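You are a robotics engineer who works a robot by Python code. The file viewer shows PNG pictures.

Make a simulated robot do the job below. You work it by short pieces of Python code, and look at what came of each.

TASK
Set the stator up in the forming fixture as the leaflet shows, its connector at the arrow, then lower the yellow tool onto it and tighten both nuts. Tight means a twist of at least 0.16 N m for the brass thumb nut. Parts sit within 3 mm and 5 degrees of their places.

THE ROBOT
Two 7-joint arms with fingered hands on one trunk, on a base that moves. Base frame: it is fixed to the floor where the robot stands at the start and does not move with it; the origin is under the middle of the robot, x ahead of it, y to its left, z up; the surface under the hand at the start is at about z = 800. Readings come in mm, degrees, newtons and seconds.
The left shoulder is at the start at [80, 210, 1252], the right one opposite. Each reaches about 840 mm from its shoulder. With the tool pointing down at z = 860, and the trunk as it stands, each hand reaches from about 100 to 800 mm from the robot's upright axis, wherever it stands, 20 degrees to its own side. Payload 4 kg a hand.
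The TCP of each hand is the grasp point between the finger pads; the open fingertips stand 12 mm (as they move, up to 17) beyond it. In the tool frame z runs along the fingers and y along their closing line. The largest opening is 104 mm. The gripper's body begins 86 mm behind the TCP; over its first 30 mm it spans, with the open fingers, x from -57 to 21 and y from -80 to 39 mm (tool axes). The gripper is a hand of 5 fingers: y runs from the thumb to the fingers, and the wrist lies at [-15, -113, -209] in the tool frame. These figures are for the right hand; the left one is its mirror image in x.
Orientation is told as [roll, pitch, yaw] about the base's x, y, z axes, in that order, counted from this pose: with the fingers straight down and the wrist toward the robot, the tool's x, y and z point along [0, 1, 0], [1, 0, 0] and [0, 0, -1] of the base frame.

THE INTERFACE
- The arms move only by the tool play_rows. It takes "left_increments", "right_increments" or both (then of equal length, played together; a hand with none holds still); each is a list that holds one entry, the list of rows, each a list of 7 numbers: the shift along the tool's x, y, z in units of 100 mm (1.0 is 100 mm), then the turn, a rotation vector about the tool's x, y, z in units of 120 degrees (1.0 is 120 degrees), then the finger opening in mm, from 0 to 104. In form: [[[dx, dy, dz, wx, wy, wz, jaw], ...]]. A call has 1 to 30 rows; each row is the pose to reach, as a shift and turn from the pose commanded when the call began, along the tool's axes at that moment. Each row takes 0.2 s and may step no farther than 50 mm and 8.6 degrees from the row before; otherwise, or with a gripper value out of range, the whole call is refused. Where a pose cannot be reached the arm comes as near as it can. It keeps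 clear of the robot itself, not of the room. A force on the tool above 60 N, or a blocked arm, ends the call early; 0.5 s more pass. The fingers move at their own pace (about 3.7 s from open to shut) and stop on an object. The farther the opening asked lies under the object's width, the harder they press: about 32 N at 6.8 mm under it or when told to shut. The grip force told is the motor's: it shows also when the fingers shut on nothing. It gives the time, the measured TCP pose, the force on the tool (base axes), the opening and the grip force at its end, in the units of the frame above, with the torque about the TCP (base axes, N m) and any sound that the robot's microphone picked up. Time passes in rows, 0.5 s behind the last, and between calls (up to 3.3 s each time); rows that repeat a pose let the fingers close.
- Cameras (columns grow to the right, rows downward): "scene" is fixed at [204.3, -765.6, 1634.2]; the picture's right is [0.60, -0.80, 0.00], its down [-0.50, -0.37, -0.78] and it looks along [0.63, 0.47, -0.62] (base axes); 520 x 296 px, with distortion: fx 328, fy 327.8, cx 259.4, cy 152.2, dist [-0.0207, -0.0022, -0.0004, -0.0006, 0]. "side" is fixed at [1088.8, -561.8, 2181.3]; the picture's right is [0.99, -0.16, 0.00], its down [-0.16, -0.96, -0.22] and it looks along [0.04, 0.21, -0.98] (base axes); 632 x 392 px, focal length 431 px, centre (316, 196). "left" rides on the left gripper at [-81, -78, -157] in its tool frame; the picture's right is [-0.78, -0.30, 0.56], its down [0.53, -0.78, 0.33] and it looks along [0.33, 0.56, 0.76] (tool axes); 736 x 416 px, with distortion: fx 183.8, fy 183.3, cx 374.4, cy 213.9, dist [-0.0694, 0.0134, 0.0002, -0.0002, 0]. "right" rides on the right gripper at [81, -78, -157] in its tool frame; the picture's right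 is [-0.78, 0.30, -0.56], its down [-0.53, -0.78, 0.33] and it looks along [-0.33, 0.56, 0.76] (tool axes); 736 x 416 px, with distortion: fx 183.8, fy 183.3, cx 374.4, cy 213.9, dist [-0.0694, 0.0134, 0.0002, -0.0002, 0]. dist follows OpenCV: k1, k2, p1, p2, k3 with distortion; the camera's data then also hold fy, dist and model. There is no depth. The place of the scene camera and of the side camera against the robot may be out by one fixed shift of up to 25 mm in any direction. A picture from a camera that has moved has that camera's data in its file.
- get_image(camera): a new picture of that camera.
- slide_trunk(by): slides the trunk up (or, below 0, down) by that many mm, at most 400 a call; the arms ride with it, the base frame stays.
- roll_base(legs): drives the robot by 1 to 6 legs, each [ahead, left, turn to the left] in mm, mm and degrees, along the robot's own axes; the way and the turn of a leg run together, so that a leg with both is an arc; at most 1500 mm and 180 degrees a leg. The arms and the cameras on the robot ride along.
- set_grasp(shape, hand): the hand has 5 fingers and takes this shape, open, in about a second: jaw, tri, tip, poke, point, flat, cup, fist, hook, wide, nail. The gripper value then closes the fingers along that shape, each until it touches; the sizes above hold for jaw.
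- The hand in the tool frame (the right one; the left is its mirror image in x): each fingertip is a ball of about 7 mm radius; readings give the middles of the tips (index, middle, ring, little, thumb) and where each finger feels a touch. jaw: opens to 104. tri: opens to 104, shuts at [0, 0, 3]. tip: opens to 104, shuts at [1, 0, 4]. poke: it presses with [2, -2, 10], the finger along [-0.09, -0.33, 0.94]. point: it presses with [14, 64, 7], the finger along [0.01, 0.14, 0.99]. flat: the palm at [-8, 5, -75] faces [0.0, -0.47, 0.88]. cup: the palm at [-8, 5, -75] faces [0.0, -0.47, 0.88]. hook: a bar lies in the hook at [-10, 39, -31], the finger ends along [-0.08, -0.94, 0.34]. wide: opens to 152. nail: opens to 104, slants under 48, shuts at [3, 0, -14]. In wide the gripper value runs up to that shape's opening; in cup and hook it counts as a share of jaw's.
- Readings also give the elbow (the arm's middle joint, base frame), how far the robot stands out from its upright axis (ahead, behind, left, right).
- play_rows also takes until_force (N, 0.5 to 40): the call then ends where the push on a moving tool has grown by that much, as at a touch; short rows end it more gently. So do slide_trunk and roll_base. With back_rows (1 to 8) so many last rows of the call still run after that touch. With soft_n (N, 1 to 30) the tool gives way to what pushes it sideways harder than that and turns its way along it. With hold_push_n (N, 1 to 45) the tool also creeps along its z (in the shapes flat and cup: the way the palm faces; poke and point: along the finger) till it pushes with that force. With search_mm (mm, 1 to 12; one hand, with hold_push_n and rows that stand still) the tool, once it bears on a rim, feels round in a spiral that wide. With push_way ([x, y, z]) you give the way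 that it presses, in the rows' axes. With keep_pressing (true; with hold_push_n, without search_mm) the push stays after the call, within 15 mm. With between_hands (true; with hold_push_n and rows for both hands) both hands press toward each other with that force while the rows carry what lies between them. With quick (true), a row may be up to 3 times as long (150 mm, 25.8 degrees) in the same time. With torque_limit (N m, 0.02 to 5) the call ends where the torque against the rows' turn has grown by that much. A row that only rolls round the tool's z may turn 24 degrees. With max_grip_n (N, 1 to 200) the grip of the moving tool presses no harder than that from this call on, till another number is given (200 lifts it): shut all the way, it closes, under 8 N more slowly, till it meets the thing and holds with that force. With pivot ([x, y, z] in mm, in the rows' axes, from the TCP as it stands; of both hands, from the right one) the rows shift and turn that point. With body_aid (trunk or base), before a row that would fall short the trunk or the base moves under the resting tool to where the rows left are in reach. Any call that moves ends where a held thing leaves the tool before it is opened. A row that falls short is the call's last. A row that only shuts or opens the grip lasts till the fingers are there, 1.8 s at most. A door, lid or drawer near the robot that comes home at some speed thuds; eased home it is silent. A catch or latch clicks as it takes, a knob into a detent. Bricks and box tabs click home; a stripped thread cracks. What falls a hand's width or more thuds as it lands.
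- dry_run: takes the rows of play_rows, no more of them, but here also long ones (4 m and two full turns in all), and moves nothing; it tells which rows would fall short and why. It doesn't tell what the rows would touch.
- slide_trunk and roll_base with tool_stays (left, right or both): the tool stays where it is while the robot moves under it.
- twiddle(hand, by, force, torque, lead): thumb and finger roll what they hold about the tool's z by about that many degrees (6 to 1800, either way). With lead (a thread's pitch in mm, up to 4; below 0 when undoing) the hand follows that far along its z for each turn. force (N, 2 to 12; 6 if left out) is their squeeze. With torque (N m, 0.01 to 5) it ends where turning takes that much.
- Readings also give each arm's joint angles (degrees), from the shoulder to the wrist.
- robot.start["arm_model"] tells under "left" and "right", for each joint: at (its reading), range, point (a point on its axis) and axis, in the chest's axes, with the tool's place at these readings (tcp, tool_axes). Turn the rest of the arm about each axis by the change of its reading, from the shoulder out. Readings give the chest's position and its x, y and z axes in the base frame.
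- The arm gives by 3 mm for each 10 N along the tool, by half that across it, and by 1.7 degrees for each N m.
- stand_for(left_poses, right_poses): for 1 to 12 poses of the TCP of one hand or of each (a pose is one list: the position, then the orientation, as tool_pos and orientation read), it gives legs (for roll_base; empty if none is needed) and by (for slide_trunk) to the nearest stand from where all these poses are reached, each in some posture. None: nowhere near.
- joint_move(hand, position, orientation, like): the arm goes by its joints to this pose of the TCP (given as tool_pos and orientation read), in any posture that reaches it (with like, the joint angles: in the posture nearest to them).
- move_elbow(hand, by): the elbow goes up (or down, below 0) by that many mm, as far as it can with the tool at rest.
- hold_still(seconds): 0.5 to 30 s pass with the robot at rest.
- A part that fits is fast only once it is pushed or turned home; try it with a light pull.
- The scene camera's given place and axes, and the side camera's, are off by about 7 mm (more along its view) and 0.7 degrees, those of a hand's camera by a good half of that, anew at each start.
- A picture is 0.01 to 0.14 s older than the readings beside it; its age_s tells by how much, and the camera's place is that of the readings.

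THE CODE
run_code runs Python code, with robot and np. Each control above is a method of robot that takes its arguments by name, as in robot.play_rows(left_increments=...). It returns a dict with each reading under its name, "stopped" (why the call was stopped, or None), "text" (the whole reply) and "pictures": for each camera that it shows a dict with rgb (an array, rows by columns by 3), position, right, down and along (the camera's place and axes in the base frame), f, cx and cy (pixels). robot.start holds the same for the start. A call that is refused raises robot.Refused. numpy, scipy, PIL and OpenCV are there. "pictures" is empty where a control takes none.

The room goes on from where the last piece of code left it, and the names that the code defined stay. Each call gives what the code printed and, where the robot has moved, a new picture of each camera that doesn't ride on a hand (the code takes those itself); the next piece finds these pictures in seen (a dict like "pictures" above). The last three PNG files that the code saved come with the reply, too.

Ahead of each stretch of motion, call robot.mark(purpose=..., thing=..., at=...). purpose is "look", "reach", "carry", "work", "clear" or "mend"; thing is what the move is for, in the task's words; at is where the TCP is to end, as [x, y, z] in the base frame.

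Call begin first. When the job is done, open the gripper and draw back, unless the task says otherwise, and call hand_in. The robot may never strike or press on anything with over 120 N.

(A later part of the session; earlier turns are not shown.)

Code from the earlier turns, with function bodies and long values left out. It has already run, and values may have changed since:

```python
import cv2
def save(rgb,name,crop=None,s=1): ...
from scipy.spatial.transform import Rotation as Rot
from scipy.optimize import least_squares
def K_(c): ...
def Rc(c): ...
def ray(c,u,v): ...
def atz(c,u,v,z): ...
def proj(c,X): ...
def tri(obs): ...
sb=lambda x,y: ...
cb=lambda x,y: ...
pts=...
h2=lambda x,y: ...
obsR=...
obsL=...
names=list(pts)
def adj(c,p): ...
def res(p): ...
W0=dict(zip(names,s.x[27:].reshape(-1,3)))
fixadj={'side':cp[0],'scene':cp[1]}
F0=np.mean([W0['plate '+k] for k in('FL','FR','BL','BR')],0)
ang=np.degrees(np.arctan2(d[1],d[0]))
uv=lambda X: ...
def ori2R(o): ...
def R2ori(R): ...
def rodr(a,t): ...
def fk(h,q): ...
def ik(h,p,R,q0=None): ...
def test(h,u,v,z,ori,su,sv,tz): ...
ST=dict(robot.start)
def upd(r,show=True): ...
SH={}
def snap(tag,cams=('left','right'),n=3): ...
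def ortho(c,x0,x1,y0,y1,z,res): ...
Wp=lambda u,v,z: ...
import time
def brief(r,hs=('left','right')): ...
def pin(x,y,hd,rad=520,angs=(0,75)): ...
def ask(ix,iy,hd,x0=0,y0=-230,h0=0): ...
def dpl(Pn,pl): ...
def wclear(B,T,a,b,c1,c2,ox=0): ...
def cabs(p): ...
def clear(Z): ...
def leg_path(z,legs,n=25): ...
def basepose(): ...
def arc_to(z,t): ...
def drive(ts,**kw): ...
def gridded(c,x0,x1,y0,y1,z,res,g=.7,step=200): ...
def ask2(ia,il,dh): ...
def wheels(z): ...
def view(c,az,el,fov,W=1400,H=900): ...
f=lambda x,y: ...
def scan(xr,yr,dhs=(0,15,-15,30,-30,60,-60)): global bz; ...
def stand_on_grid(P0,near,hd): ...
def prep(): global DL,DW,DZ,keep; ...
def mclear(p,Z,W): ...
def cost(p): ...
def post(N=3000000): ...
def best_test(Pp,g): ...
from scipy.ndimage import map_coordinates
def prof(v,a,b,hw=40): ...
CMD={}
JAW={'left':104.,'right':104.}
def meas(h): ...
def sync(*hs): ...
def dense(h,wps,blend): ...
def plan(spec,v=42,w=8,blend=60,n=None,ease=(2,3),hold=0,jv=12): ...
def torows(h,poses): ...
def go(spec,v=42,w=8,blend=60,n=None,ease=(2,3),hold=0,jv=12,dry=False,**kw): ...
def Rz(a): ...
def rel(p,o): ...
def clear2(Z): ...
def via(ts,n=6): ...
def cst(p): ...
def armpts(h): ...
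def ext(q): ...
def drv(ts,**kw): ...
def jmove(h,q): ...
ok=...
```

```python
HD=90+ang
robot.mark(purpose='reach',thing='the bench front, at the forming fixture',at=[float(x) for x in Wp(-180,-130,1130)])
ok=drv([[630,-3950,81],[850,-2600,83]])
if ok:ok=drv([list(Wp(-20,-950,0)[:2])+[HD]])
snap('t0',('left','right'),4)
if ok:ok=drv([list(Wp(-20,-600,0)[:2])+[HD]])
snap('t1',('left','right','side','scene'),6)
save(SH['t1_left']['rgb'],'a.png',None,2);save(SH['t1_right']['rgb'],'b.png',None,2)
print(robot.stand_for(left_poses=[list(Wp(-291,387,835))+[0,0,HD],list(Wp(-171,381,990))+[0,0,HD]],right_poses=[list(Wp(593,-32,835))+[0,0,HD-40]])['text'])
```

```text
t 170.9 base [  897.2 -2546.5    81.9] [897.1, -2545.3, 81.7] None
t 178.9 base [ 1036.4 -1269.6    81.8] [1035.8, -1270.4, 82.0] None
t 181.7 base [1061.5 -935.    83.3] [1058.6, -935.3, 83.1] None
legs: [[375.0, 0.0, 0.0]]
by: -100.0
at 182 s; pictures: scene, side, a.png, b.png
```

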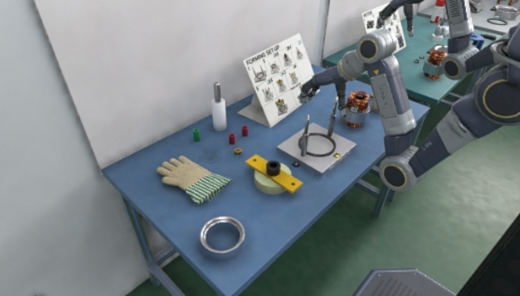

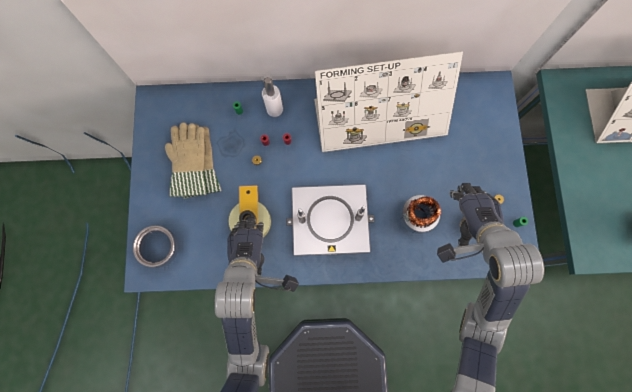

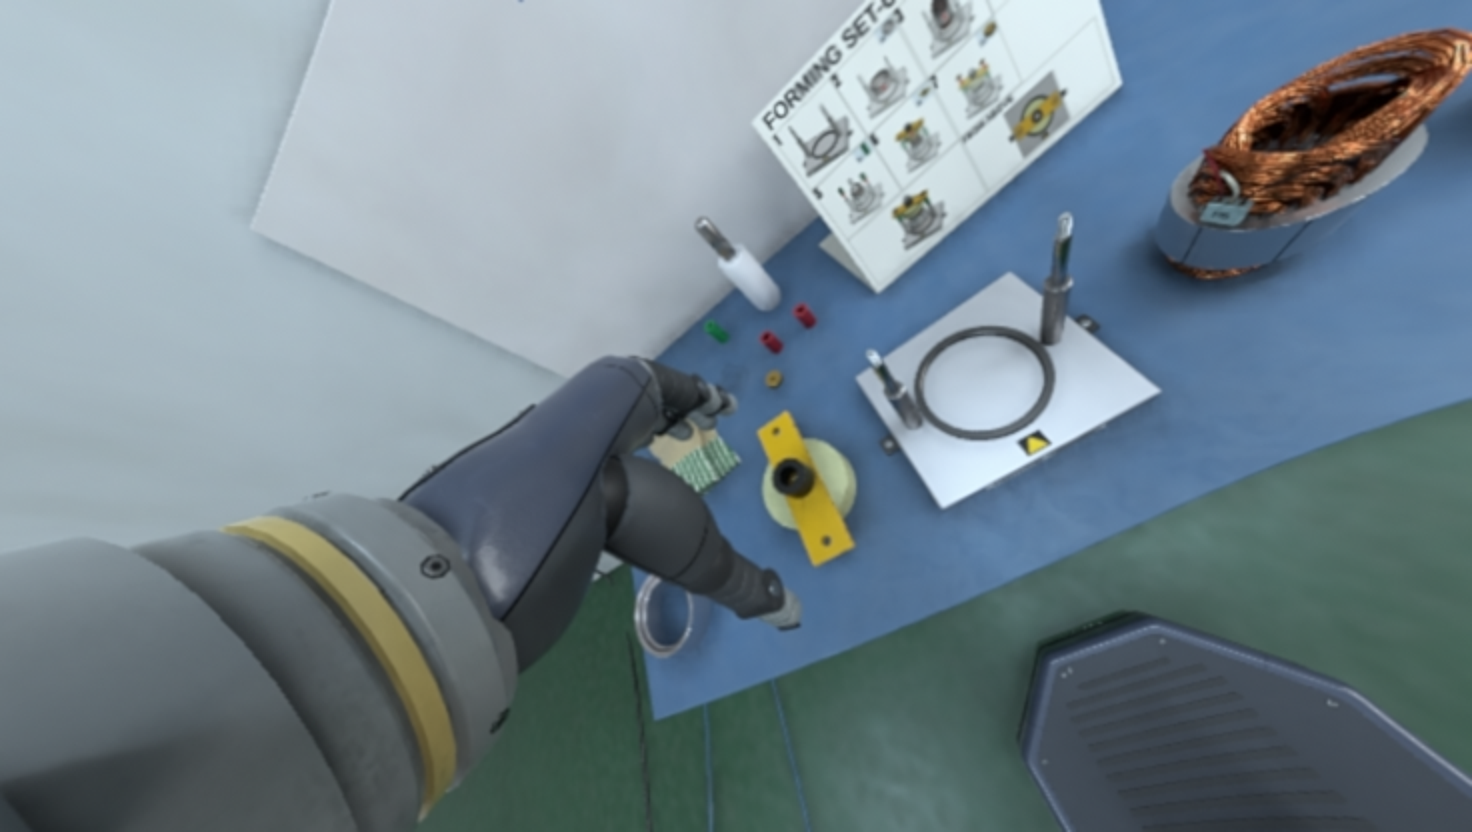

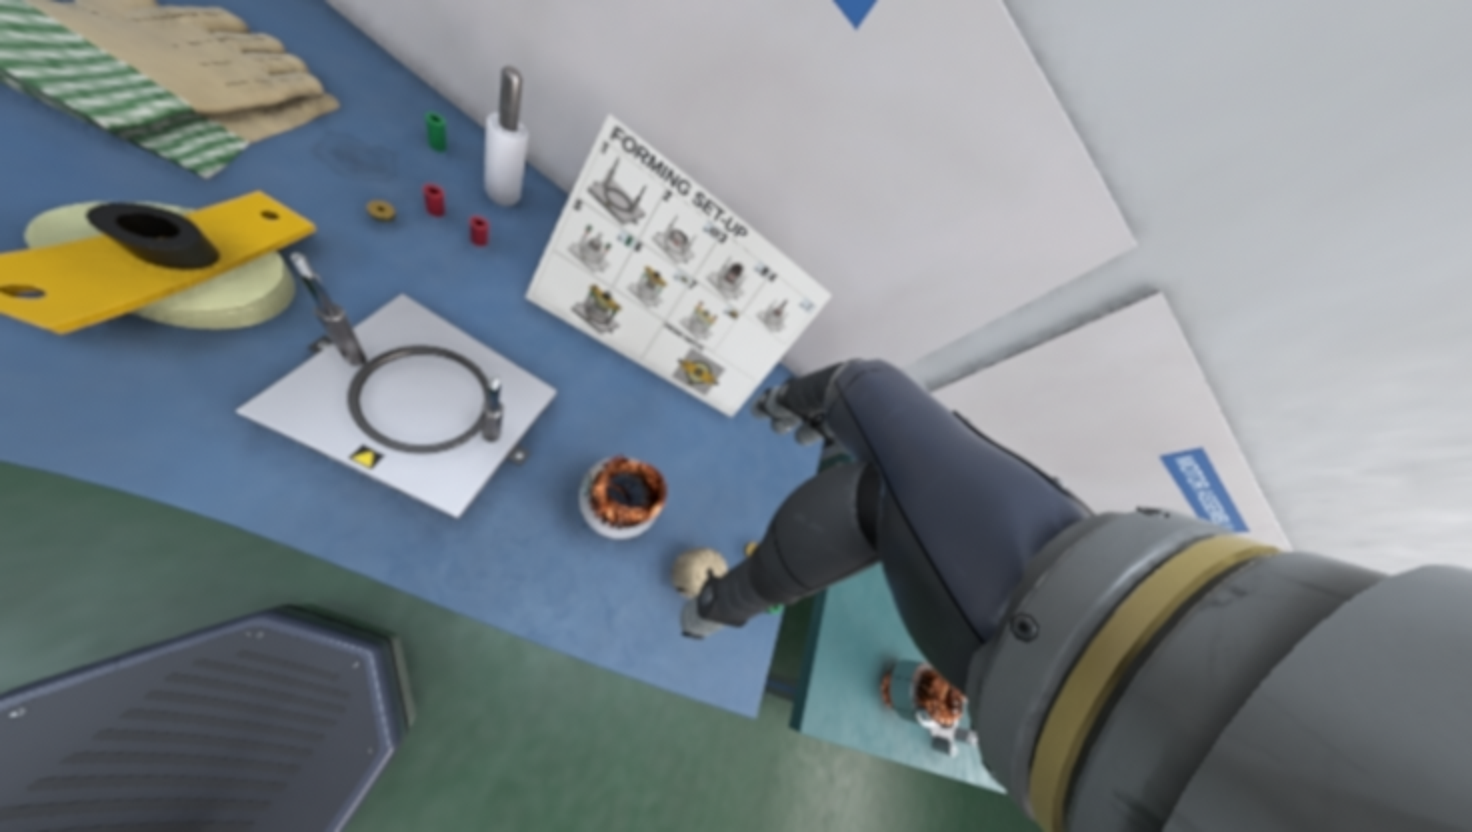

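```python
robot.mark(purpose='reach',thing='the bench front, at the forming fixture',at=[float(x) for x in Wp(-180,90,1130)])
drv([list(Wp(-20,-385,0)[:2])+[HD]]);sync()
snap('t2',('left','right','side','scene'),8)
def plane(c,o,a,b,W,H):
    X,Y=np.meshgrid(np.linspace(0,1,W),np.linspace(0,1,H));p=np.clip(proj(c,o+X.reshape(-1,1)*a+Y.reshape(-1,1)*b),-100,5000)
    return cv2.remap(np.asarray(c['rgb'],np.float32),p[:,0].reshape(H,W).astype(np.float32),p[:,1].reshape(H,W).astype(np.float32),cv2.INTER_LANCZOS4).clip(0,255)
o=Wp(-30,380,1065);a=Wp(384,419,1065)-o;b=Wp(-16,234,800)-o
save(np.vstack([plane(SH[k],o,a,b,900,620) for k in('t1_left','t2_right')]),'a.png')
save(np.vstack([SH['t2_left']['rgb'],SH['t2_right']['rgb']]),'b.png',None,1.5)
```

```text
t 184.1 base [1088.6 -729.1   82.9] [1087.1, -728.4, 83.0] None
at 184 s; pictures: scene, side, a.png, b.png
```

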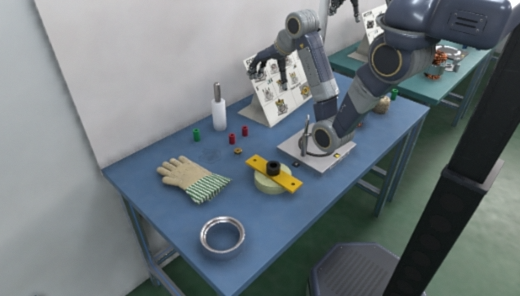

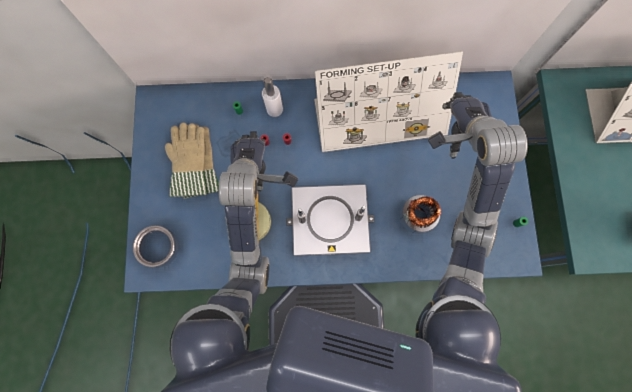

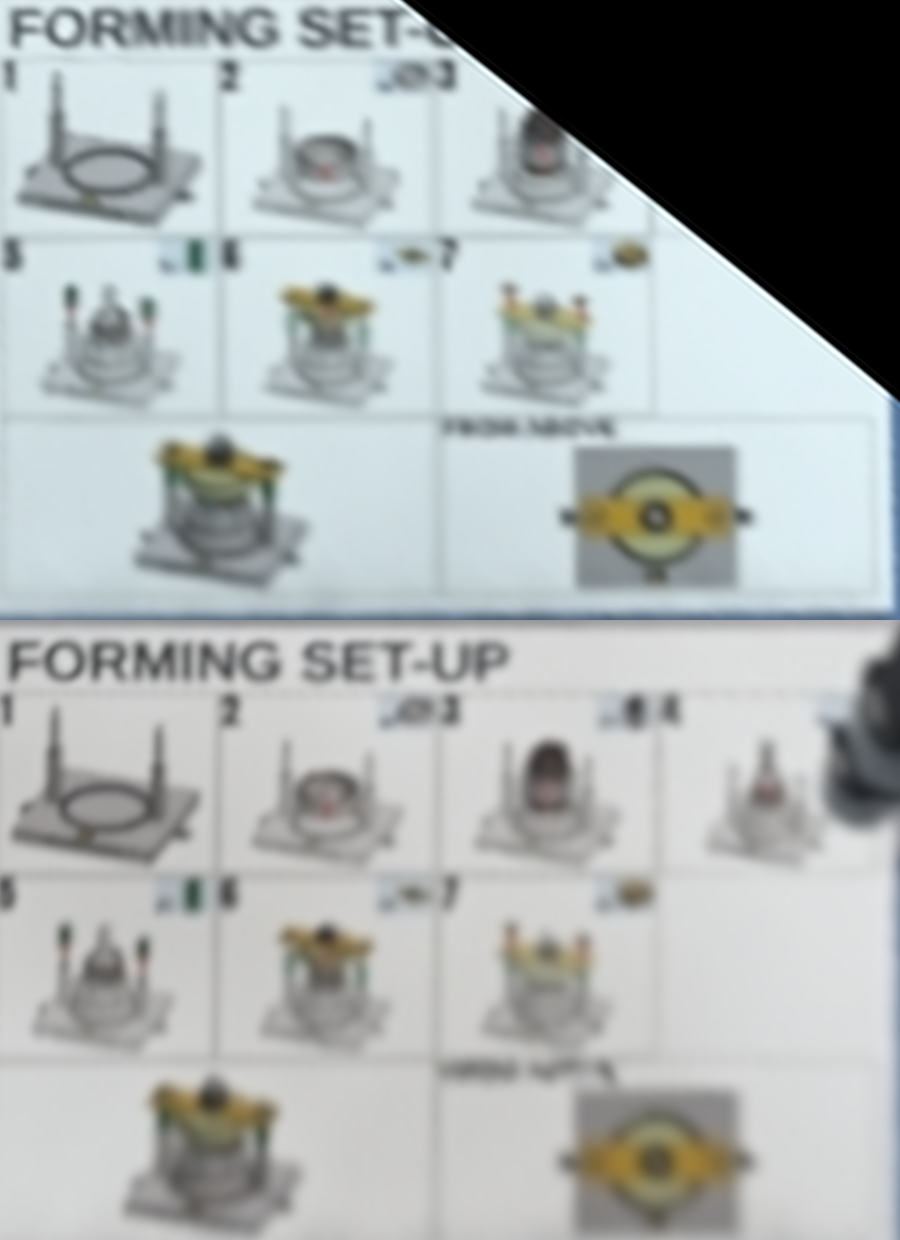

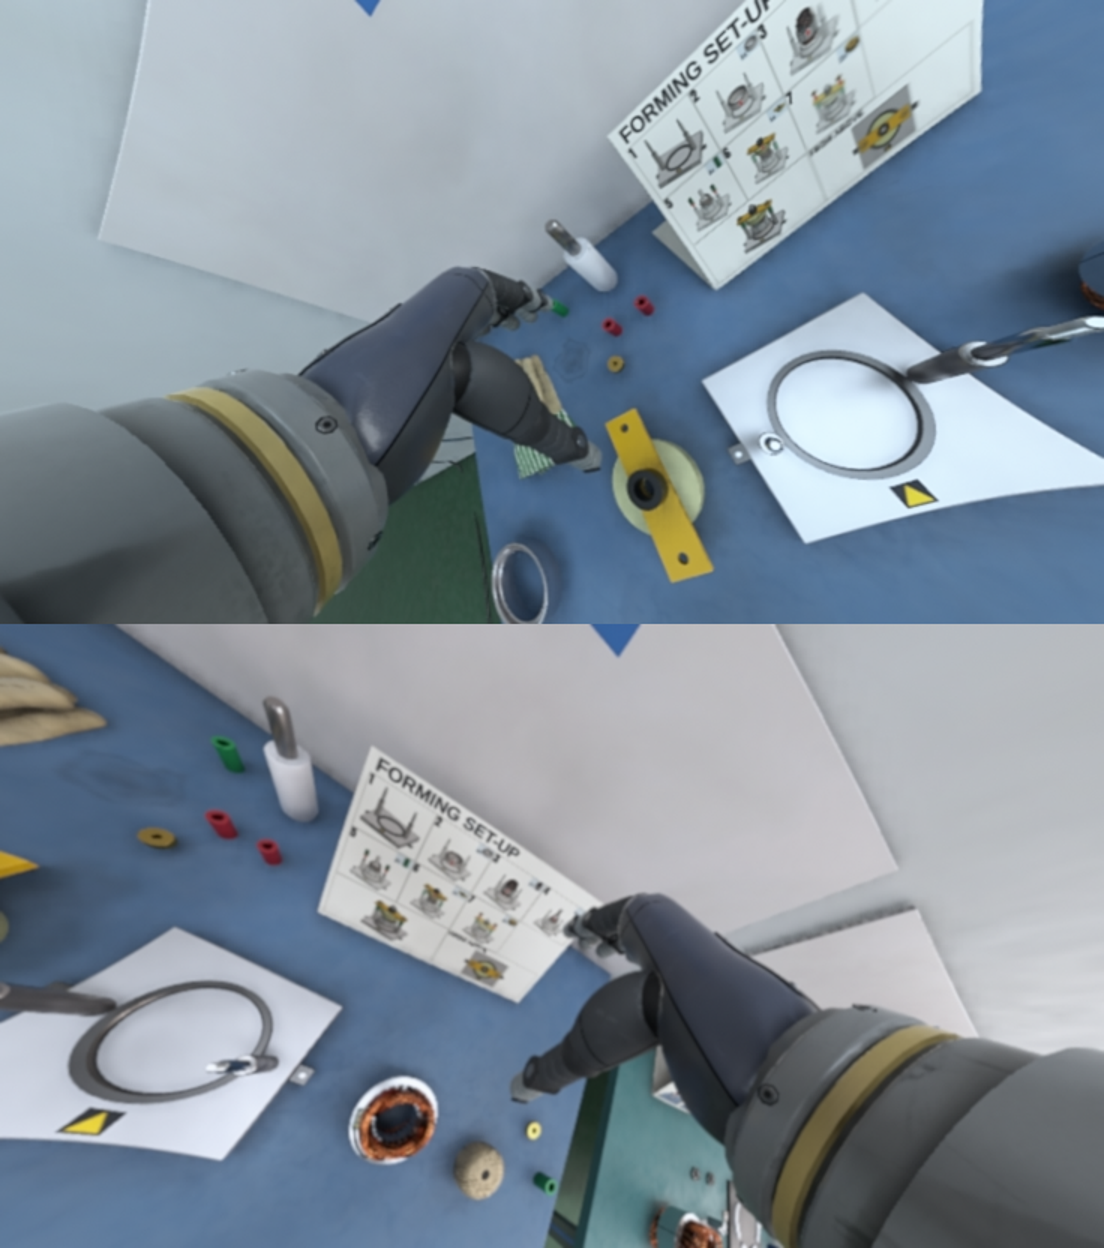

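```python
RT=Rz(ang);OT=np.array([F0[0],F0[1],0.])
def camT(c):
    d=dict(c);d['position']=RT.T@(np.array(c['position'])-OT);M=Rot.from_matrix(Rc(c).T).as_matrix()
    for i,a in enumerate(('right','down','along')):d[a]=RT.T@M[:,i]
    if 'tp' in c:d['tp']=RT.T@(c['tp']-OT);d['tR']=RT.T@c['tR']
    return d
CAL={'left':np.zeros(6),'right':np.zeros(6)}
for k in('side','scene'):CAL[k]=np.r_[RT.T@fixadj[k][:3],RT.T@fixadj[k][3:]]
NZ={}
def cam(k,cal=None,nz=None):
    c=camT(SH[k]);p=(CAL if cal is None else cal)[c['cam']]
    if 'tR' in c:p=np.r_[c['tR']@p[:3],c['tR']@p[3:]]+(NZ if nz is None else nz).get(k,0)
    return adj(c,p)
# point BA first
h15=lambda x,y:(x/1.5-.5,y/1.5-.5)
PO={'s4_side':{k:sb(*v[0]) for k,v in pts.items()},'s4_scene':{k:cb(*v[1]) for k,v in pts.items()},'s0_right':{k:h2(*v) for k,v in obsR.items()},'s0_left':{k:h2(*v) for k,v in obsL.items()}}
def addo(k,f,d):PO[k]={a:f(*b) for a,b in d.items()}
addo('s1_left',h2,{'plate FL':(917,167),'plate FR':(869,120),'plate BR':(784,183),'plate BL':(815,237),'tool h1':(840,267),'tool h2':(939,203),'nut1':(790,305),'mandrel':(648,275),'g1':(713,367)})
addo('s1_right',h2,{'plate FL':(682,299),'plate FR':(731,254),'plate BR':(663,188),'plate BL':(599,226),'tool h1':(557,250),'tool h2':(640,320),'nut1':(510,209),'g1':(376,115)})
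addo('t1_left',h2,{'plate FL':(944,509),'plate FR':(1162,391),'plate BR':(1010,272),'plate BL':(855,378),'tool h1':(776,431),'tool h2':(826,541),'nut1':(773,379),'mandrel':(702,222),'g1':(711,326),'postL':(872,353),'postR':(1066,217)})
addo('t1_right',h2,{'plate FL':(235,411),'plate FR':(458,517),'plate BR':(557,392),'plate BL':(403,294),'tool h1':(270,215),'tool h2':(22,291),'nut1':(381,209),'mandrel':(511,71),'g1':(435,118),'postL':(297,258),'postR':(496,384)})
addo('t2_left',h15,{'plate FL':(807,543),'plate BR':(864,293),'plate BL':(702,382),'tool h1':(624,428),'tool h2':(683,558),'nut1':(615,363),'mandrel':(552,226),'postL':(771,443)})
addo('t2_right',lambda x,y:h15(x,y-624),{'plate FR':(222,1160),'plate BR':(342,1007),'plate BL':(176,927),'nut1':(156,836),'mandrel':(272,703),'g1':(222,742),'nut2':(534,1131),'g2':(550,1187)})
ks=list(PO);hk=[k for k in ks if k.endswith(('left','right'))];cn=['left','right','side','scene']
def unpack(p,hk):return {c:p[6*i:6*i+6] for i,c in enumerate(cn)},{k:p[24+6*i:30+6*i] for i,k in enumerate(hk)},p[24+6*len(hk):]
def prior(cal,nz):
    return [cal[c]/[3,3,3,.35,.35,.35] for c in cn[:2]]+[cal[c]/[20,20,20,.7,.7,.7] for c in cn[2:]]+[v/[.4,.4,.4,.06,.06,.06] for v in nz.values()]
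def res(p):
    cal,nz,X=unpack(p,hk);X=X.reshape(-1,3);r=prior(cal,nz)
    for k in ks:r.append(((proj(cam(k,cal,nz),X[[names.index(n) for n in PO[k]]])-np.array(list(PO[k].values())))/.4).ravel())
    return np.concatenate(r)
s=least_squares(res,np.r_[np.concatenate([CAL[c] for c in cn]),np.zeros(6*len(hk)),np.array([uv(W0[n]) for n in names]).ravel()],loss='soft_l1')
CAL,NZ,X=unpack(s.x,hk);W1=dict(zip(names,X.reshape(-1,3)));print(s.cost,len(s.fun))
for c in cn:print(c,np.round(CAL[c],2).tolist())
for n in names:print(n,W1[n])
```

```text
74.61032902290326 312
left [-1.68, -7.92, 0.79, 0.13, -0.19, 0.21]
right [-1.87, 0.28, -1.53, 0.11, -0.53, 0.07]
side [-4.68, -6.96, -13.05, -0.06, 0.44, -0.08]
scene [-8.65, -3.71, -17.48, -0.98, 0.19, -0.23]
plate FL [-120.6 -115.4  821.2]
plate FR [ 115.6 -115.7  819.2]
plate BR [115.6  99.4 819.1]
plate BL [-120.4  100.   819.8]
arrow [ -2.6 -99.9 821.1]
postL [ -92.2   -6.6 1000.5]
postR [ 86.8  -6.4 999.4]
tool h1 [-258.9   85.8  843.7]
tool h2 [-257.2  -91.1  844.2]
knob [-257.5   -2.7  874.7]
ring [-552.8  -71.4  837.1]
nut1 [-235.1  200.6  812.7]
nut2 [542.2  35.9 808.1]
g1 [-294.7  381.   848.1]
g2 [593.1 -42.5 845.4]
mandrel [-172.9  376.  1011.3]
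stator [271.  -12.4 927.8]
tableFR [ 654.7 -209.1  786.9]
r1 [-205.2  266.3  836.9]
r2 [-131.8  266.7  835.7]
at 184 s; pictures: none, as the robot has not moved
```

```python
def look(c,X,size,N=350,H=None):
    if isinstance(c,str):c=cam(c)
    H=H or N;fw=np.array(X,float)-c['position'];d=np.linalg.norm(fw);fw/=d
    rt=np.cross(fw,[0,0,1.]) if abs(fw[2])<.97 else np.cross(fw,[0,1.,0]);rt/=np.linalg.norm(rt);dn=np.cross(fw,rt);f=N*d/size
    A_,B_=np.meshgrid(np.arange(N)-N/2,np.arange(H)-H/2);D=fw+A_.reshape(-1,1)/f*rt+B_.reshape(-1,1)/f*dn
    p=proj(c,c['position']+D*100);p[D@c['along']<.05]=-10;p=np.clip(p,-100,5000)
    im=cv2.remap(np.asarray(c['rgb'],np.float32),p[:,0].reshape(H,N).astype(np.float32),p[:,1].reshape(H,N).astype(np.float32),cv2.INTER_CUBIC).clip(0,255)
    return dict(rgb=np.ascontiguousarray((255*(im/255)**.8).astype(np.uint8)),position=c['position'],right=rt,down=dn,along=fw,f=f,cx=N/2,cy=H/2)
def circ(c,r,n=60,R=None):
    t=np.linspace(0,2*np.pi,n,endpoint=False);q=np.c_[r*np.cos(t),r*np.sin(t),0*t]
    return np.array(c,float)+(q if R is None else q@R.T)
def dots(v,X,col=(255,0,0)):
    for p in proj(v,X):
        if np.all(np.abs(p)<3000):cv2.circle(v['rgb'],(int(round(p[0])),int(round(p[1]))),1,col,-1)
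    return v
def sheet(vs,name,cols=4):
    ims=[v['rgb'] for v in vs]
    while len(ims)%cols:ims.append(ims[0]*0)
    save(np.vstack([np.hstack(ims[i:i+cols]) for i in range(0,len(ims),cols)]),name)
rg=[-552,-70,820];stt=[271,-12,870]
sheet([look('s0_left',rg,170),look('s4_scene',rg,170),look('s1_left',rg,170),look('s0_left',[-257,-3,835],240),
look('t1_left',stt,190),look('t0_left',stt,190),look('s4_scene',stt,190),look('t2_right',stt,190),
look('t1_left',[87,-6,910],190),look('t2_left',[87,-6,910],190),look('t2_right',[-173,376,905],240),look('t2_right',[-235,200,810],60)],'a.png')
```

```text
at 184 s; pictures: a.png
```

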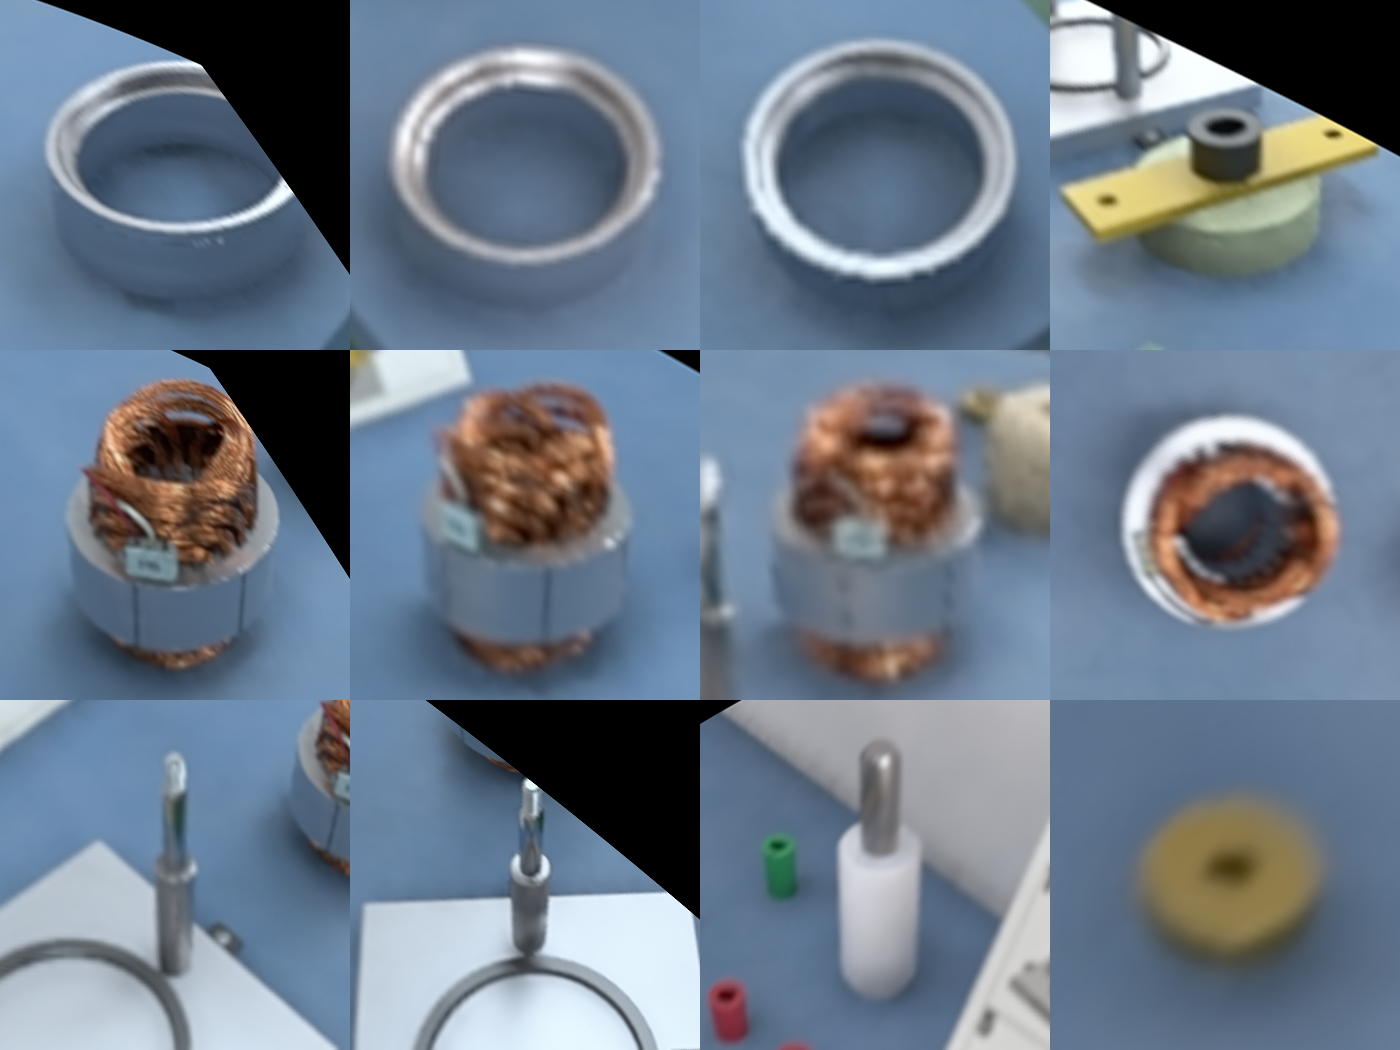

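```python
G=dict(fx=-2.5,fy=-7.5,fa=0,zp=819,pa=118,pb=107.5,ro=73,ri=64,hr=4,cx=0,cy=0,tx=-258,ty=-2.7,ta=90.5,tz=844,tl=107,tw=28,th=88,thr=6,rx=-552.8,ry=-71.4,rz=837,rr=62,sx=271,sy=-12,sz=875,sr=56)
def rect(c,a,ha,hb,n=14):
    t=np.linspace(-.88,.88,n);o=np.ones(n);q=np.vstack([np.c_[t*ha,-hb*o],np.c_[ha*o,t*hb],np.c_[t*ha,hb*o],np.c_[-ha*o,t*hb]])
    nn=np.repeat([[0,-1],[1,0],[0,1],[-1,0]],n,0);R=Rz(a);return np.c_[q,0*q[:,0]]@R.T+c,np.c_[nn,0*q[:,0]]@R.T
def ring_(c,r,n=48):
    X=circ(c,r,n);return X,(X-c)/r
def facing(c,X,Nn):return ((c['position']-X)*Nn).sum(1)>0
LUM=np.array([.5,.4,.1]);YEL=np.array([.6,.3,-.9])
def fc(g):return np.array([g['fx'],g['fy'],g['zp']])
def f_plate(g,c):X,Nn=rect(fc(g),g['fa'],g['pa'],g['pb']);return X,Nn,LUM
def f_ro(g,c):
    X,Nn=ring_(fc(g)+[g['cx'],g['cy'],0],g['ro']);X[~facing(c,X,Nn),2]+=g['hr'];m=np.abs(Nn[:,0])<.93;return X[m],Nn[m],-LUM
def f_ri(g,c):
    X,Nn=ring_(fc(g)+[g['cx'],g['cy'],0],g['ri']);X[facing(c,X,Nn),2]+=g['hr'];return X,Nn,LUM
def f_bar(g,c):
    X,Nn=rect([g['tx'],g['ty'],g['tz']],g['ta'],g['tl'],g['tw'],10);X[facing(c,X,Nn),2]-=g.get('tt',6);m=np.r_[[1,1,1,0,0,0,0,1,1,1],[1]*10,[1,1,1,0,0,0,0,1,1,1],[1]*10]>0;return X[m],Nn[m],YEL
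def f_ring(g,c):X,Nn=ring_(np.array([g['rx'],g['ry'],g['rz']]),g['rr']);return X,Nn,np.array([1.,0,0])
G['tt']=6
FE={}
for k in('s4_side','s4_scene','s0_right','s1_left','s1_right','t0_left','t0_right','t1_left','t1_right','t2_left','t2_right','s0_left'):FE[k]=[f_plate,f_ro,f_ri,f_bar]
for k in('s4_side','s4_scene','s0_right','s1_left','s1_right','s0_left','t2_left'):FE[k]=FE[k]+[f_ring]
def edges(c,X,Nn,ch,R=2.,thr=6):
    p=proj(c,X);T=np.cross(Nn,[0,0,1.]) if Nn.shape[1]==3 else Nn[:,3:];Nn=Nn[:,:3]
    t=proj(c,X+T*.2)-p;t/=np.linalg.norm(t,axis=1)[:,None]+1e-12;n=np.c_[-t[:,1],t[:,0]];n*=np.sign(((proj(c,X+Nn*.2)-p)*n).sum(1))[:,None]
    s=np.arange(-R-.5,R+.51,.125);q=p[:,None]+s[None,:,None]*n[:,None];im=(255*(c['rgb']/255)**GAM)@ch
    pr=map_coordinates(im,[q[...,1]+PO_,q[...,0]+PO_],order=3,mode='nearest');gr=pr[:,:-8]-pr[:,8:];i=gr.argmax(1);Hh,Ww=im.shape
    ok=(i>0)&(i<gr.shape[1]-1)&(gr.max(1)>thr)&(p[:,0]>3)&(p[:,0]<Ww-4)&(p[:,1]>3)&(p[:,1]<Hh-4)&((X-c['position'])@c['along']>20)
    return p+s[4:-4][i][:,None]*n,n,ok
GAM=1.;PO_=0.
EXTRA=[]
def ba(FE,free,Rs=(2.5,1.5,1.2),calib=True,sig=.3,show=True):
    global CAL
    hk=[k for k in FE if k.endswith(('left','right'))] if calib else []
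    for R in Rs:
        E={k:[edges(cam(k),*f(G,cam(k)),R) for f in fs] for k,fs in FE.items()}
        def one(k,g,c):return np.concatenate([((proj(c,f(g,c)[0])-e[0])*e[1]).sum(1)[e[2]]/sig for f,e in zip(FE[k],E[k])])
        def res(p):
            if calib:cal,nz,x=unpack(p,hk);r=prior(cal,nz)
            else:cal,nz,x=CAL,NZ,p;r=[]
            g=dict(G);g.update(zip(free,x));r.append((x-x0)/30)
            r+=[one(k,g,cam(k,cal,nz)) for k in FE]
            if calib:r+=[e(g,cal) for e in EXTRA]
            return np.concatenate(r)
        x0=np.array([G[k] for k in free],float)
        p0=np.r_[np.concatenate([CAL[c] for c in cn]),np.concatenate([NZ.get(k,np.zeros(6)) for k in hk]),x0] if calib else x0
        s=least_squares(res,p0,loss='soft_l1',f_scale=1.5,max_nfev=15,x_scale='jac')
        if calib:CAL,nz,x=unpack(s.x,hk);NZ.update(nz)
        else:x=s.x
        G.update(zip(free,x))
    if show:
        print('medres',{k:round(float(np.median(np.abs(one(k,G,cam(k))))*sig),2) for k in FE})
        if calib:print({c:np.round(CAL[c],2).tolist() for c in cn})
        print({k:round(float(G[k]),1) for k in free})
t=time.time();ba(FE,[k for k in G if k[0]!='s']);print(time.time()-t)
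print({k:np.round(v,2).tolist() for k,v in NZ.items()})
```

```text
medres {'s4_side': 0.09, 's4_scene': 0.15, 's0_right': 0.18, 's1_left': 0.15, 's1_right': 0.18, 't0_left': 0.14, 't0_right': 0.19, 't1_left': 0.08, 't1_right': 0.1, 't2_left': 0.15, 't2_right': 0.17, 's0_left': 0.2}
{'left': [0.19, -3.6, -0.55, 0.44, -0.35, 0.23], 'right': [-2.33, -1.22, -0.11, -0.13, -0.35, 0.08], 'side': [2.05, -11.42, -15.13, 0.21, 0.75, -0.01], 'scene': [-3.35, -5.8, -13.71, -0.94, 0.36, 0.0]}
{'fx': -3.8, 'fy': -6.8, 'fa': 0.0, 'zp': 822.4, 'pa': 118.3, 'pb': 108.0, 'ro': 74.0, 'ri': 64.3, 'hr': 6.4, 'cx': -0.1, 'cy': 0.1, 'tx': -257.6, 'ty': -1.8, 'ta': 90.5, 'tz': 845.5, 'tl': 108.1, 'tw': 28.3, 'th': 88.0, 'thr': 6.0, 'rx': -550.9, 'ry': -71.6, 'rz': 843.9, 'rr': 63.7, 'tt': 7.1}
15.62485671043396
{'s0_right': [-0.37, -0.02, 0.07, -0.01, -0.09, 0.01], 's0_left': [0.48, 0.16, 0.23, -0.03, -0.1, -0.07], 's1_left': [-0.2, -0.22, 0.15, -0.03, 0.0, 0.04], 's1_right': [0.08, 0.1, -0.14, -0.0, 0.01, -0.01], 't1_left': [0.07, -0.48, -0.0, -0.04, -0.0, -0.08], 't1_right': [0.16, 0.24, 0.02, 0.02, -0.0, -0.0], 't2_left': [0.0, 0.03, -0.81, -0.01, 0.01, 0.05], 't2_right': [-0.17, -0.07, 0.14, -0.01, 0.09, 0.01], 't0_left': [-0.16, 0.13, 0.14, -0.01, 0.07, 0.03], 't0_right': [0.15, 0.04, -0.09, -0.07, -0.06, -0.01]}
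at 184 s; pictures: none, as the robot has not moved
```

```python
def TR(yaw,pitch=0,roll=0):return ori2R([roll,pitch,90+yaw])
def wp(p=None,R=None,j=None):return (None if p is None else RT@np.array(p,float)+OT,None if R is None else RT@R,j)
def cur(h):p,R=meas(h);return RT.T@(p-OT),RT.T@R
def cmd(h):p,R=CMD[h];return RT.T@(p-OT),RT.T@R
def mark(pu,th,p):robot.mark(purpose=pu,thing=th,at=[float(x) for x in wp(p)[0]])
def brief(r,hs=('left','right')):
    upd(r,False)
    for h in hs:
        p,R=cur(h);print('t',r.get('time_s'),h,p,R2ori(R)-[0,0,90],'F',RT.T@r[h+'_ft_force'],'T',np.round(RT.T@r[h+'_torque'],2).tolist(),'open',r[h+'_opening'],'grip',r[h+'_finger_force'])
    known=('time_s','trunk travel','robot x','stands out','chest','stops so far')+tuple(a+'_'+b+':' for a in('left','right') for b in('tool_pos','orientation','ft_force','torque','opening','finger_force','shape','fingertips','joint angles','elbow'))
    for l in r['text'].split('\n'):
        if not l.startswith(known) and 'joints allow' not in l:print('  >',l)
    return r
mark('reach','steel ring',[-551,-72,920])
brief(robot.set_grasp(shape='wide',hand='left'),('left',));JAW['left']=152.;print(ST['left_fingertips'])
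Rr_=TR(40);pr=np.array([G['rx'],G['ry'],915])-Rr_@[4,0,0]
go({'left':[wp(pr+[20,10,90],Rr_),wp(pr,Rr_)]},blend=90)
snap('r0',('left',),4);save(SH['r0_left']['rgb'],'a.png',None,1.5);print(ST['left_joint angles'],ST['chest position'])
```

```text
t 185.0 left [-181.1   88.8 1131.1] [ 0.6 -0.2 -0.8] F [ 0.3 -1.4  0.4] T [-0.02, 0.01, 0.03] open 151.1 grip 0.0
[[-6.6, 81.3, -12.4], [11.2, 82.2, -12.7], [28.3, 79.6, -12.7], [43.4, 72.5, -31.3], [-3.6, -82.8, -15.1]]
t 189.0 left [-546.8  -70.8  913.4] [-0.2 -0.1 40.1] F [ 0.   0.  -0.1] T [-0.01, -0.02, 0.0] open 152.2 grip 0.1
[31.2, 4.2, 31.7, 96.4, 13.0, -65.8, -25.0] [1088.8, -727.2, 1352.0]
at 189 s; pictures: scene, side, a.png
```

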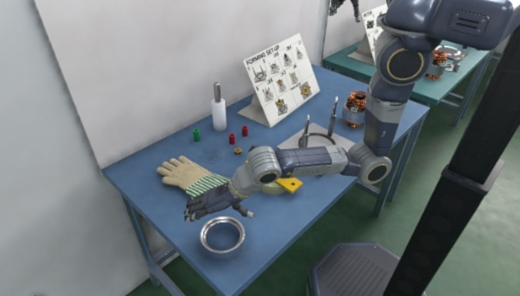

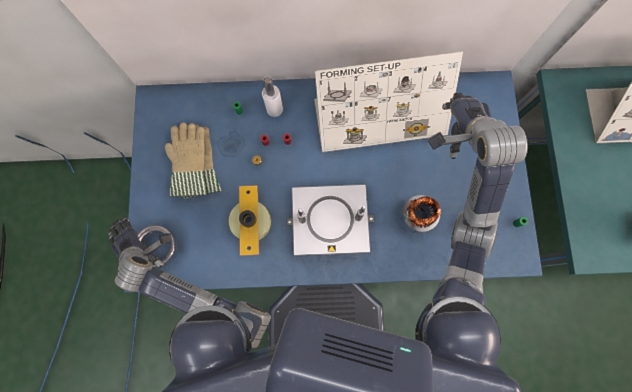

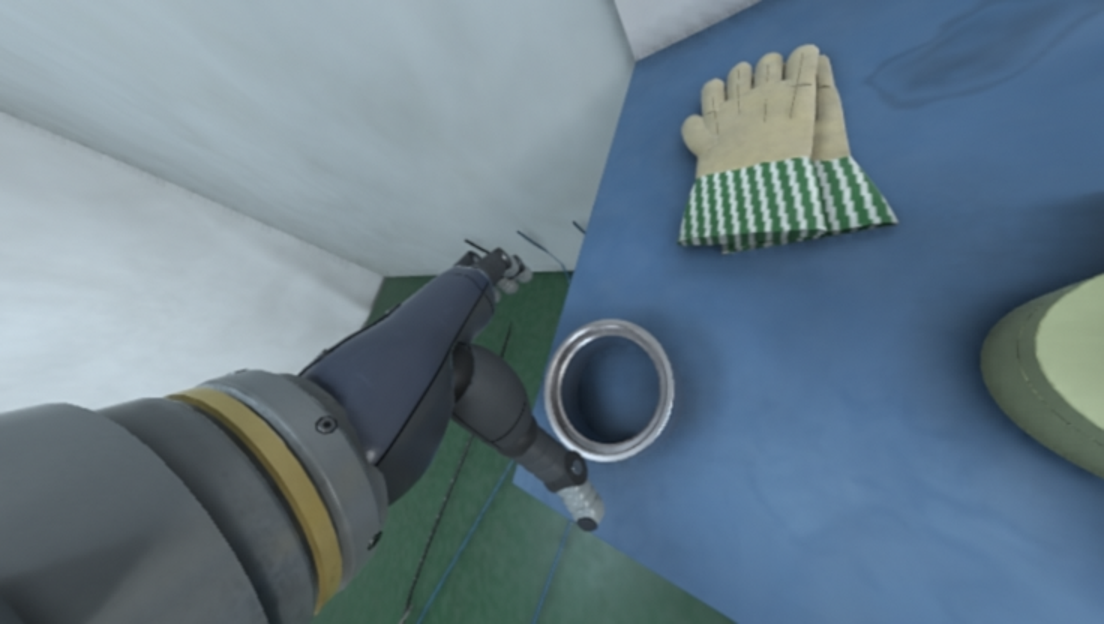

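```python
FE['r0_left']=[f_ring];ba(FE,[k for k in G if k[0]!='s'],Rs=(2,1.2))
pr=np.array([G['rx'],G['ry'],819])-Rr_@[3,0,0]
mark('reach','steel ring',pr)
go({'left':[wp(pr,Rr_)]},v=25)
snap('r1',('left',),3)
go({'left':[wp(None,None,108)]},jv=100,ease=(0,0),hold=1,max_grip_n=200)
print(ST['left_fingertips']);snap('r2',('left',),3)
sheet([dots(look(k,[G['rx'],G['ry'],835],200,500),circ([G['rx'],G['ry'],G['rz']],63)) for k in('r1_left','r2_left')],'a.png',2)
```

```text
medres {'s4_side': 0.08, 's4_scene': 0.11, 's0_right': 0.18, 's1_left': 0.15, 's1_right': 0.17, 't0_left': 0.14, 't0_right': 0.19, 't1_left': 0.08, 't1_right': 0.12, 't2_left': 0.16, 't2_right': 0.17, 's0_left': 0.21, 'r0_left': 0.14}
{'left': [-0.41, -4.01, -0.79, 0.45, -0.34, 0.2], 'right': [-3.38, -1.61, 0.14, -0.15, -0.34, 0.04], 'side': [0.85, -10.88, -13.96, 0.16, 0.67, 0.02], 'scene': [-3.5, -7.29, -13.85, -0.94, 0.34, 0.04]}
{'fx': -3.3, 'fy': -7.2, 'fa': 0.0, 'zp': 821.9, 'pa': 118.4, 'pb': 108.1, 'ro': 74.1, 'ri': 64.4, 'hr': 6.4, 'cx': -0.1, 'cy': 0.1, 'tx': -257.3, 'ty': -2.4, 'ta': 90.6, 'tz': 844.8, 'tl': 108.2, 'tw': 28.4, 'th': 88.0, 'thr': 6.0, 'rx': -550.9, 'ry': -72.4, 'rz': 843.2, 'rr': 63.7, 'tt': 7.0}
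t 190.9 left [-546.7  -70.4  817.1] [-0.2 -0.2 40.1] F [ 0.3 -0.4  0.2] T [0.01, -0.01, 0.0] open 152.2 grip 0.1
t 192.4 left [-547.6  -70.2  817.3] [-0.2 -0.1 40.1] F [-0.8 -0.4  0.7] T [0.02, -0.04, -0.03] open 108.0 grip 0.1
  > left_mean force: [-0.19, -0.16, 0.07]
  > right_mean force: [0.02, -0.09, -0.25]
[[-5.9, 59.3, 1.7], [11.2, 60.9, 3.2], [27.7, 62.5, -1.5], [43.3, 58.7, -20.7], [-0.5, -60.8, 0.6]]
at 192 s; pictures: scene, side, a.png
```

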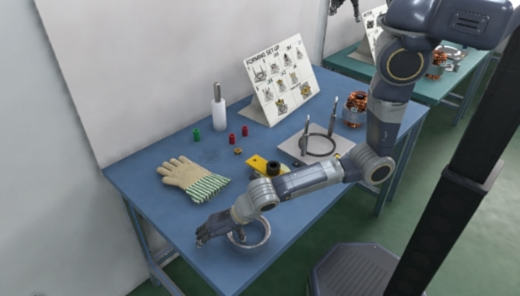

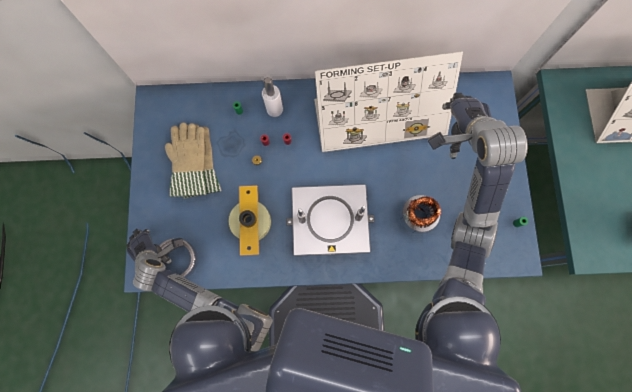

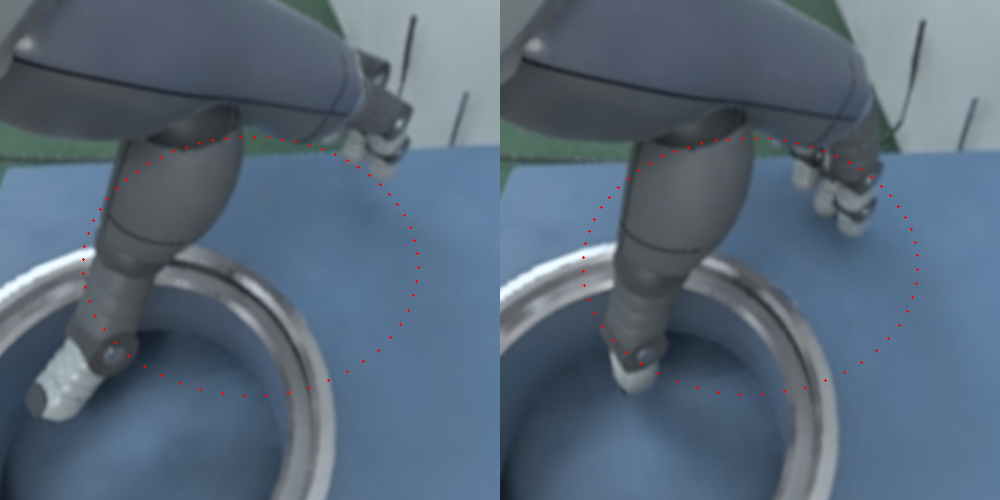

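```python
FE.pop('r0_left');FE0=dict(FE);FE0['r0_left']=[f_ring];G0=dict(G)
snap('r2',('side','scene'),4)
X=atz(cam('r2_side'),174,258,843);print(X);G.update(qx=X[0],qy=X[1],qz=843.2)
def f_ring2(g,c):X,Nn=ring_(np.array([g['qx'],g['qy'],g['qz']]),63.4);return X,Nn,np.array([1.,0,0])
ba({k:[f_ring2] for k in('r2_left','r2_side','r2_scene')},['qx','qy'],Rs=(5,3,1.5),calib=False)
q=[G['qx'],G['qy'],G['qz']]
sheet([dots(look(k,q,220,400),circ(q,63)) for k in('r2_left','r2_side','r2_scene')],'a.png',3)
```

```text
[-486.1 -112.8  843. ]
medres {'r2_left': 0.36, 'r2_side': 0.33, 'r2_scene': 0.21}
{'qx': -486.9, 'qy': -114.6}
at 192 s; pictures: a.png
```

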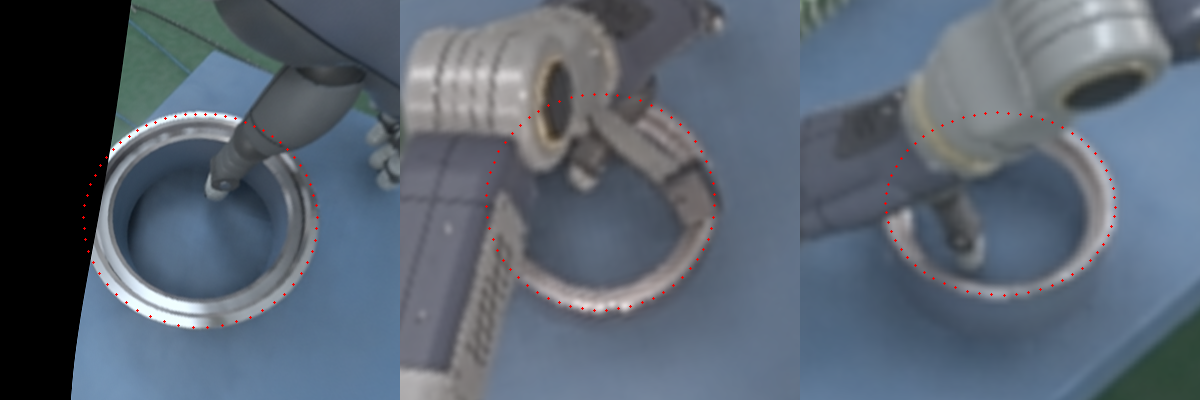

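```python
pr=np.array([G['qx'],G['qy'],820])-Rr_@[3,0,0];p=cmd('left')[0]
mark('mend','steel ring',pr)
go({'left':[wp(p+[0,0,68],None,135),wp(pr+[0,0,66],None,152),wp(pr+[0,0,40])]},v=30,blend=25,jv=7)
snap('r3',('left',),3);q0=np.array([G['qx'],G['qy']])
ba({'r3_left':[f_ring2]},['qx','qy'],Rs=(4,1.5),calib=False)
c=cam('r3_left');nok=edges(c,*f_ring2(G,c),1.2)[2].sum();print('edge pts',nok)
if np.linalg.norm(q0-[G['qx'],G['qy']])<4 and nok>28:
    pr=np.array([G['qx'],G['qy'],820])-Rr_@[3,0,0]
    go({'left':[wp(pr,Rr_,146)]},v=18)
    snap('r4',('left',),3);c=cam('r4_left');nok=edges(c,*f_ring2(G,c),2)[2].sum();print('edge pts',nok)
    if nok>28:
        mark('reach','steel ring',pr)
        go({'left':[wp(None,None,108)]},jv=100,ease=(0,0),max_grip_n=200);print(ST['left_fingertips'])
snap('r5',('left',),3);q=[G['qx'],G['qy'],G['qz']]
sheet([dots(look(k,q,200,450),circ(q,63)) for k in('r3_left','r5_left')],'a.png',2)
```

```text
t 194.8 left [-481.  -111.8  858. ] [-0.2 -0.1 40. ] F [-0.6 -0.3 -0.7] T [-0.0, 0.01, -0.03] open 152.1 grip 0.0
medres {'r3_left': 0.22}
{'qx': -486.7, 'qy': -115.7}
edge pts 26
at 195 s; pictures: scene, side, a.png
```

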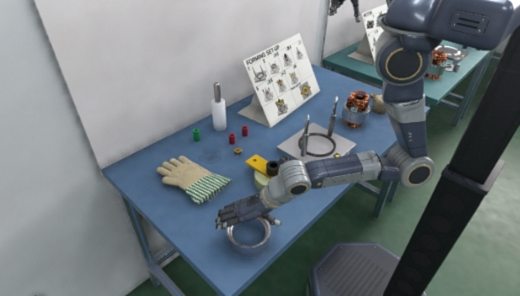

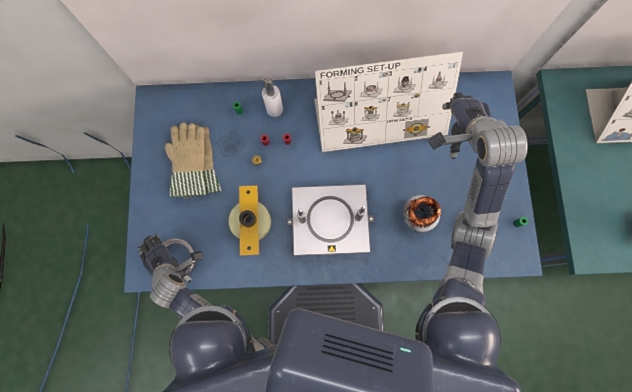

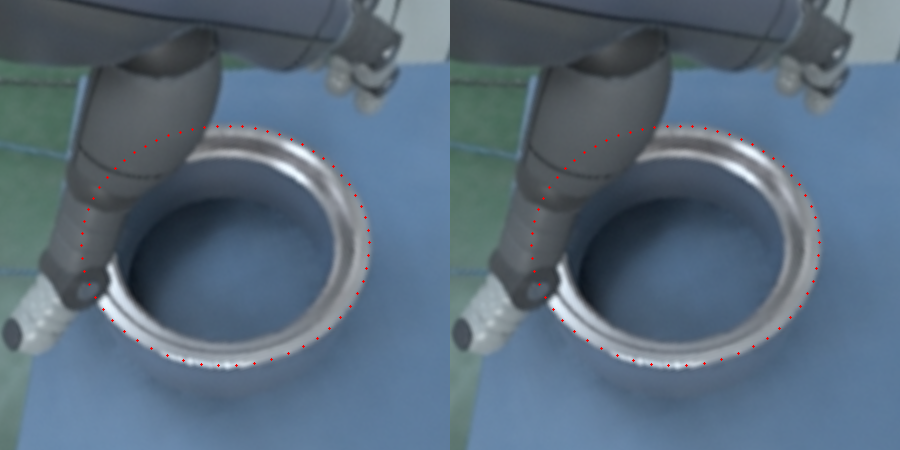

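```python
_go=go
def go(spec,keep=False,**kw):
    if not keep:sync(*spec)
    return _go(spec,**kw)
def grip(h,j,**kw):
    r=go({h:[wp(None,None,j)]},jv=1000,ease=(0,0),**kw);print(ST[h+'_fingertips']);return r
pr=np.array([G['qx'],G['qy'],819])-Rr_@[3,0,0]
mark('reach','steel ring',pr)
go({'left':[wp(pr,Rr_,146)]},v=18)
grip('left',108,max_grip_n=200)
snap('r5',('left',),3);ba({'r5_left':[f_ring2]},['qx','qy'],Rs=(4,1.5),calib=False);q=[G['qx'],G['qy'],G['qz']]
sheet([dots(look(k,q,200,450),circ(q,63)) for k in('r5_left',)],'a.png',1)
```

```text
t 196.3 left [-486.2 -113.6  824.3] [-0.1  0.3 40.1] F [-1.1  0.1  6.5] T [-0.38, -0.26, 0.0] open 147.2 grip 0.1
  > left_touch: [-, -, -, -, [1.3, -63.2, -19.9]]
t 197.4 left [-486.1 -114.   824.4] [-0.   0.1 40.4] F [ 1.9 -2.7  8.5] T [-0.02, 0.04, 0.06] open 128.5 grip 5.2
  > left_mean force: [1.04, -1.29, 8.14]
  > left_touch: [[-6.4, 61.3, -19.5], [8.7, 61.9, -1.7], -, -, [0.3, -62.0, -20.4]]
  > right_mean force: [0.11, -0.13, -0.05]
[[-6.4, 72.0, -4.8], [11.3, 67.9, -1.9], [27.3, 66.0, -3.5], [43.8, 61.4, -22.7], [-0.1, -73.7, -7.2]]
medres {'r5_left': 0.28}
{'qx': -486.8, 'qy': -115.1}
at 197 s; pictures: scene, side, a.png
```

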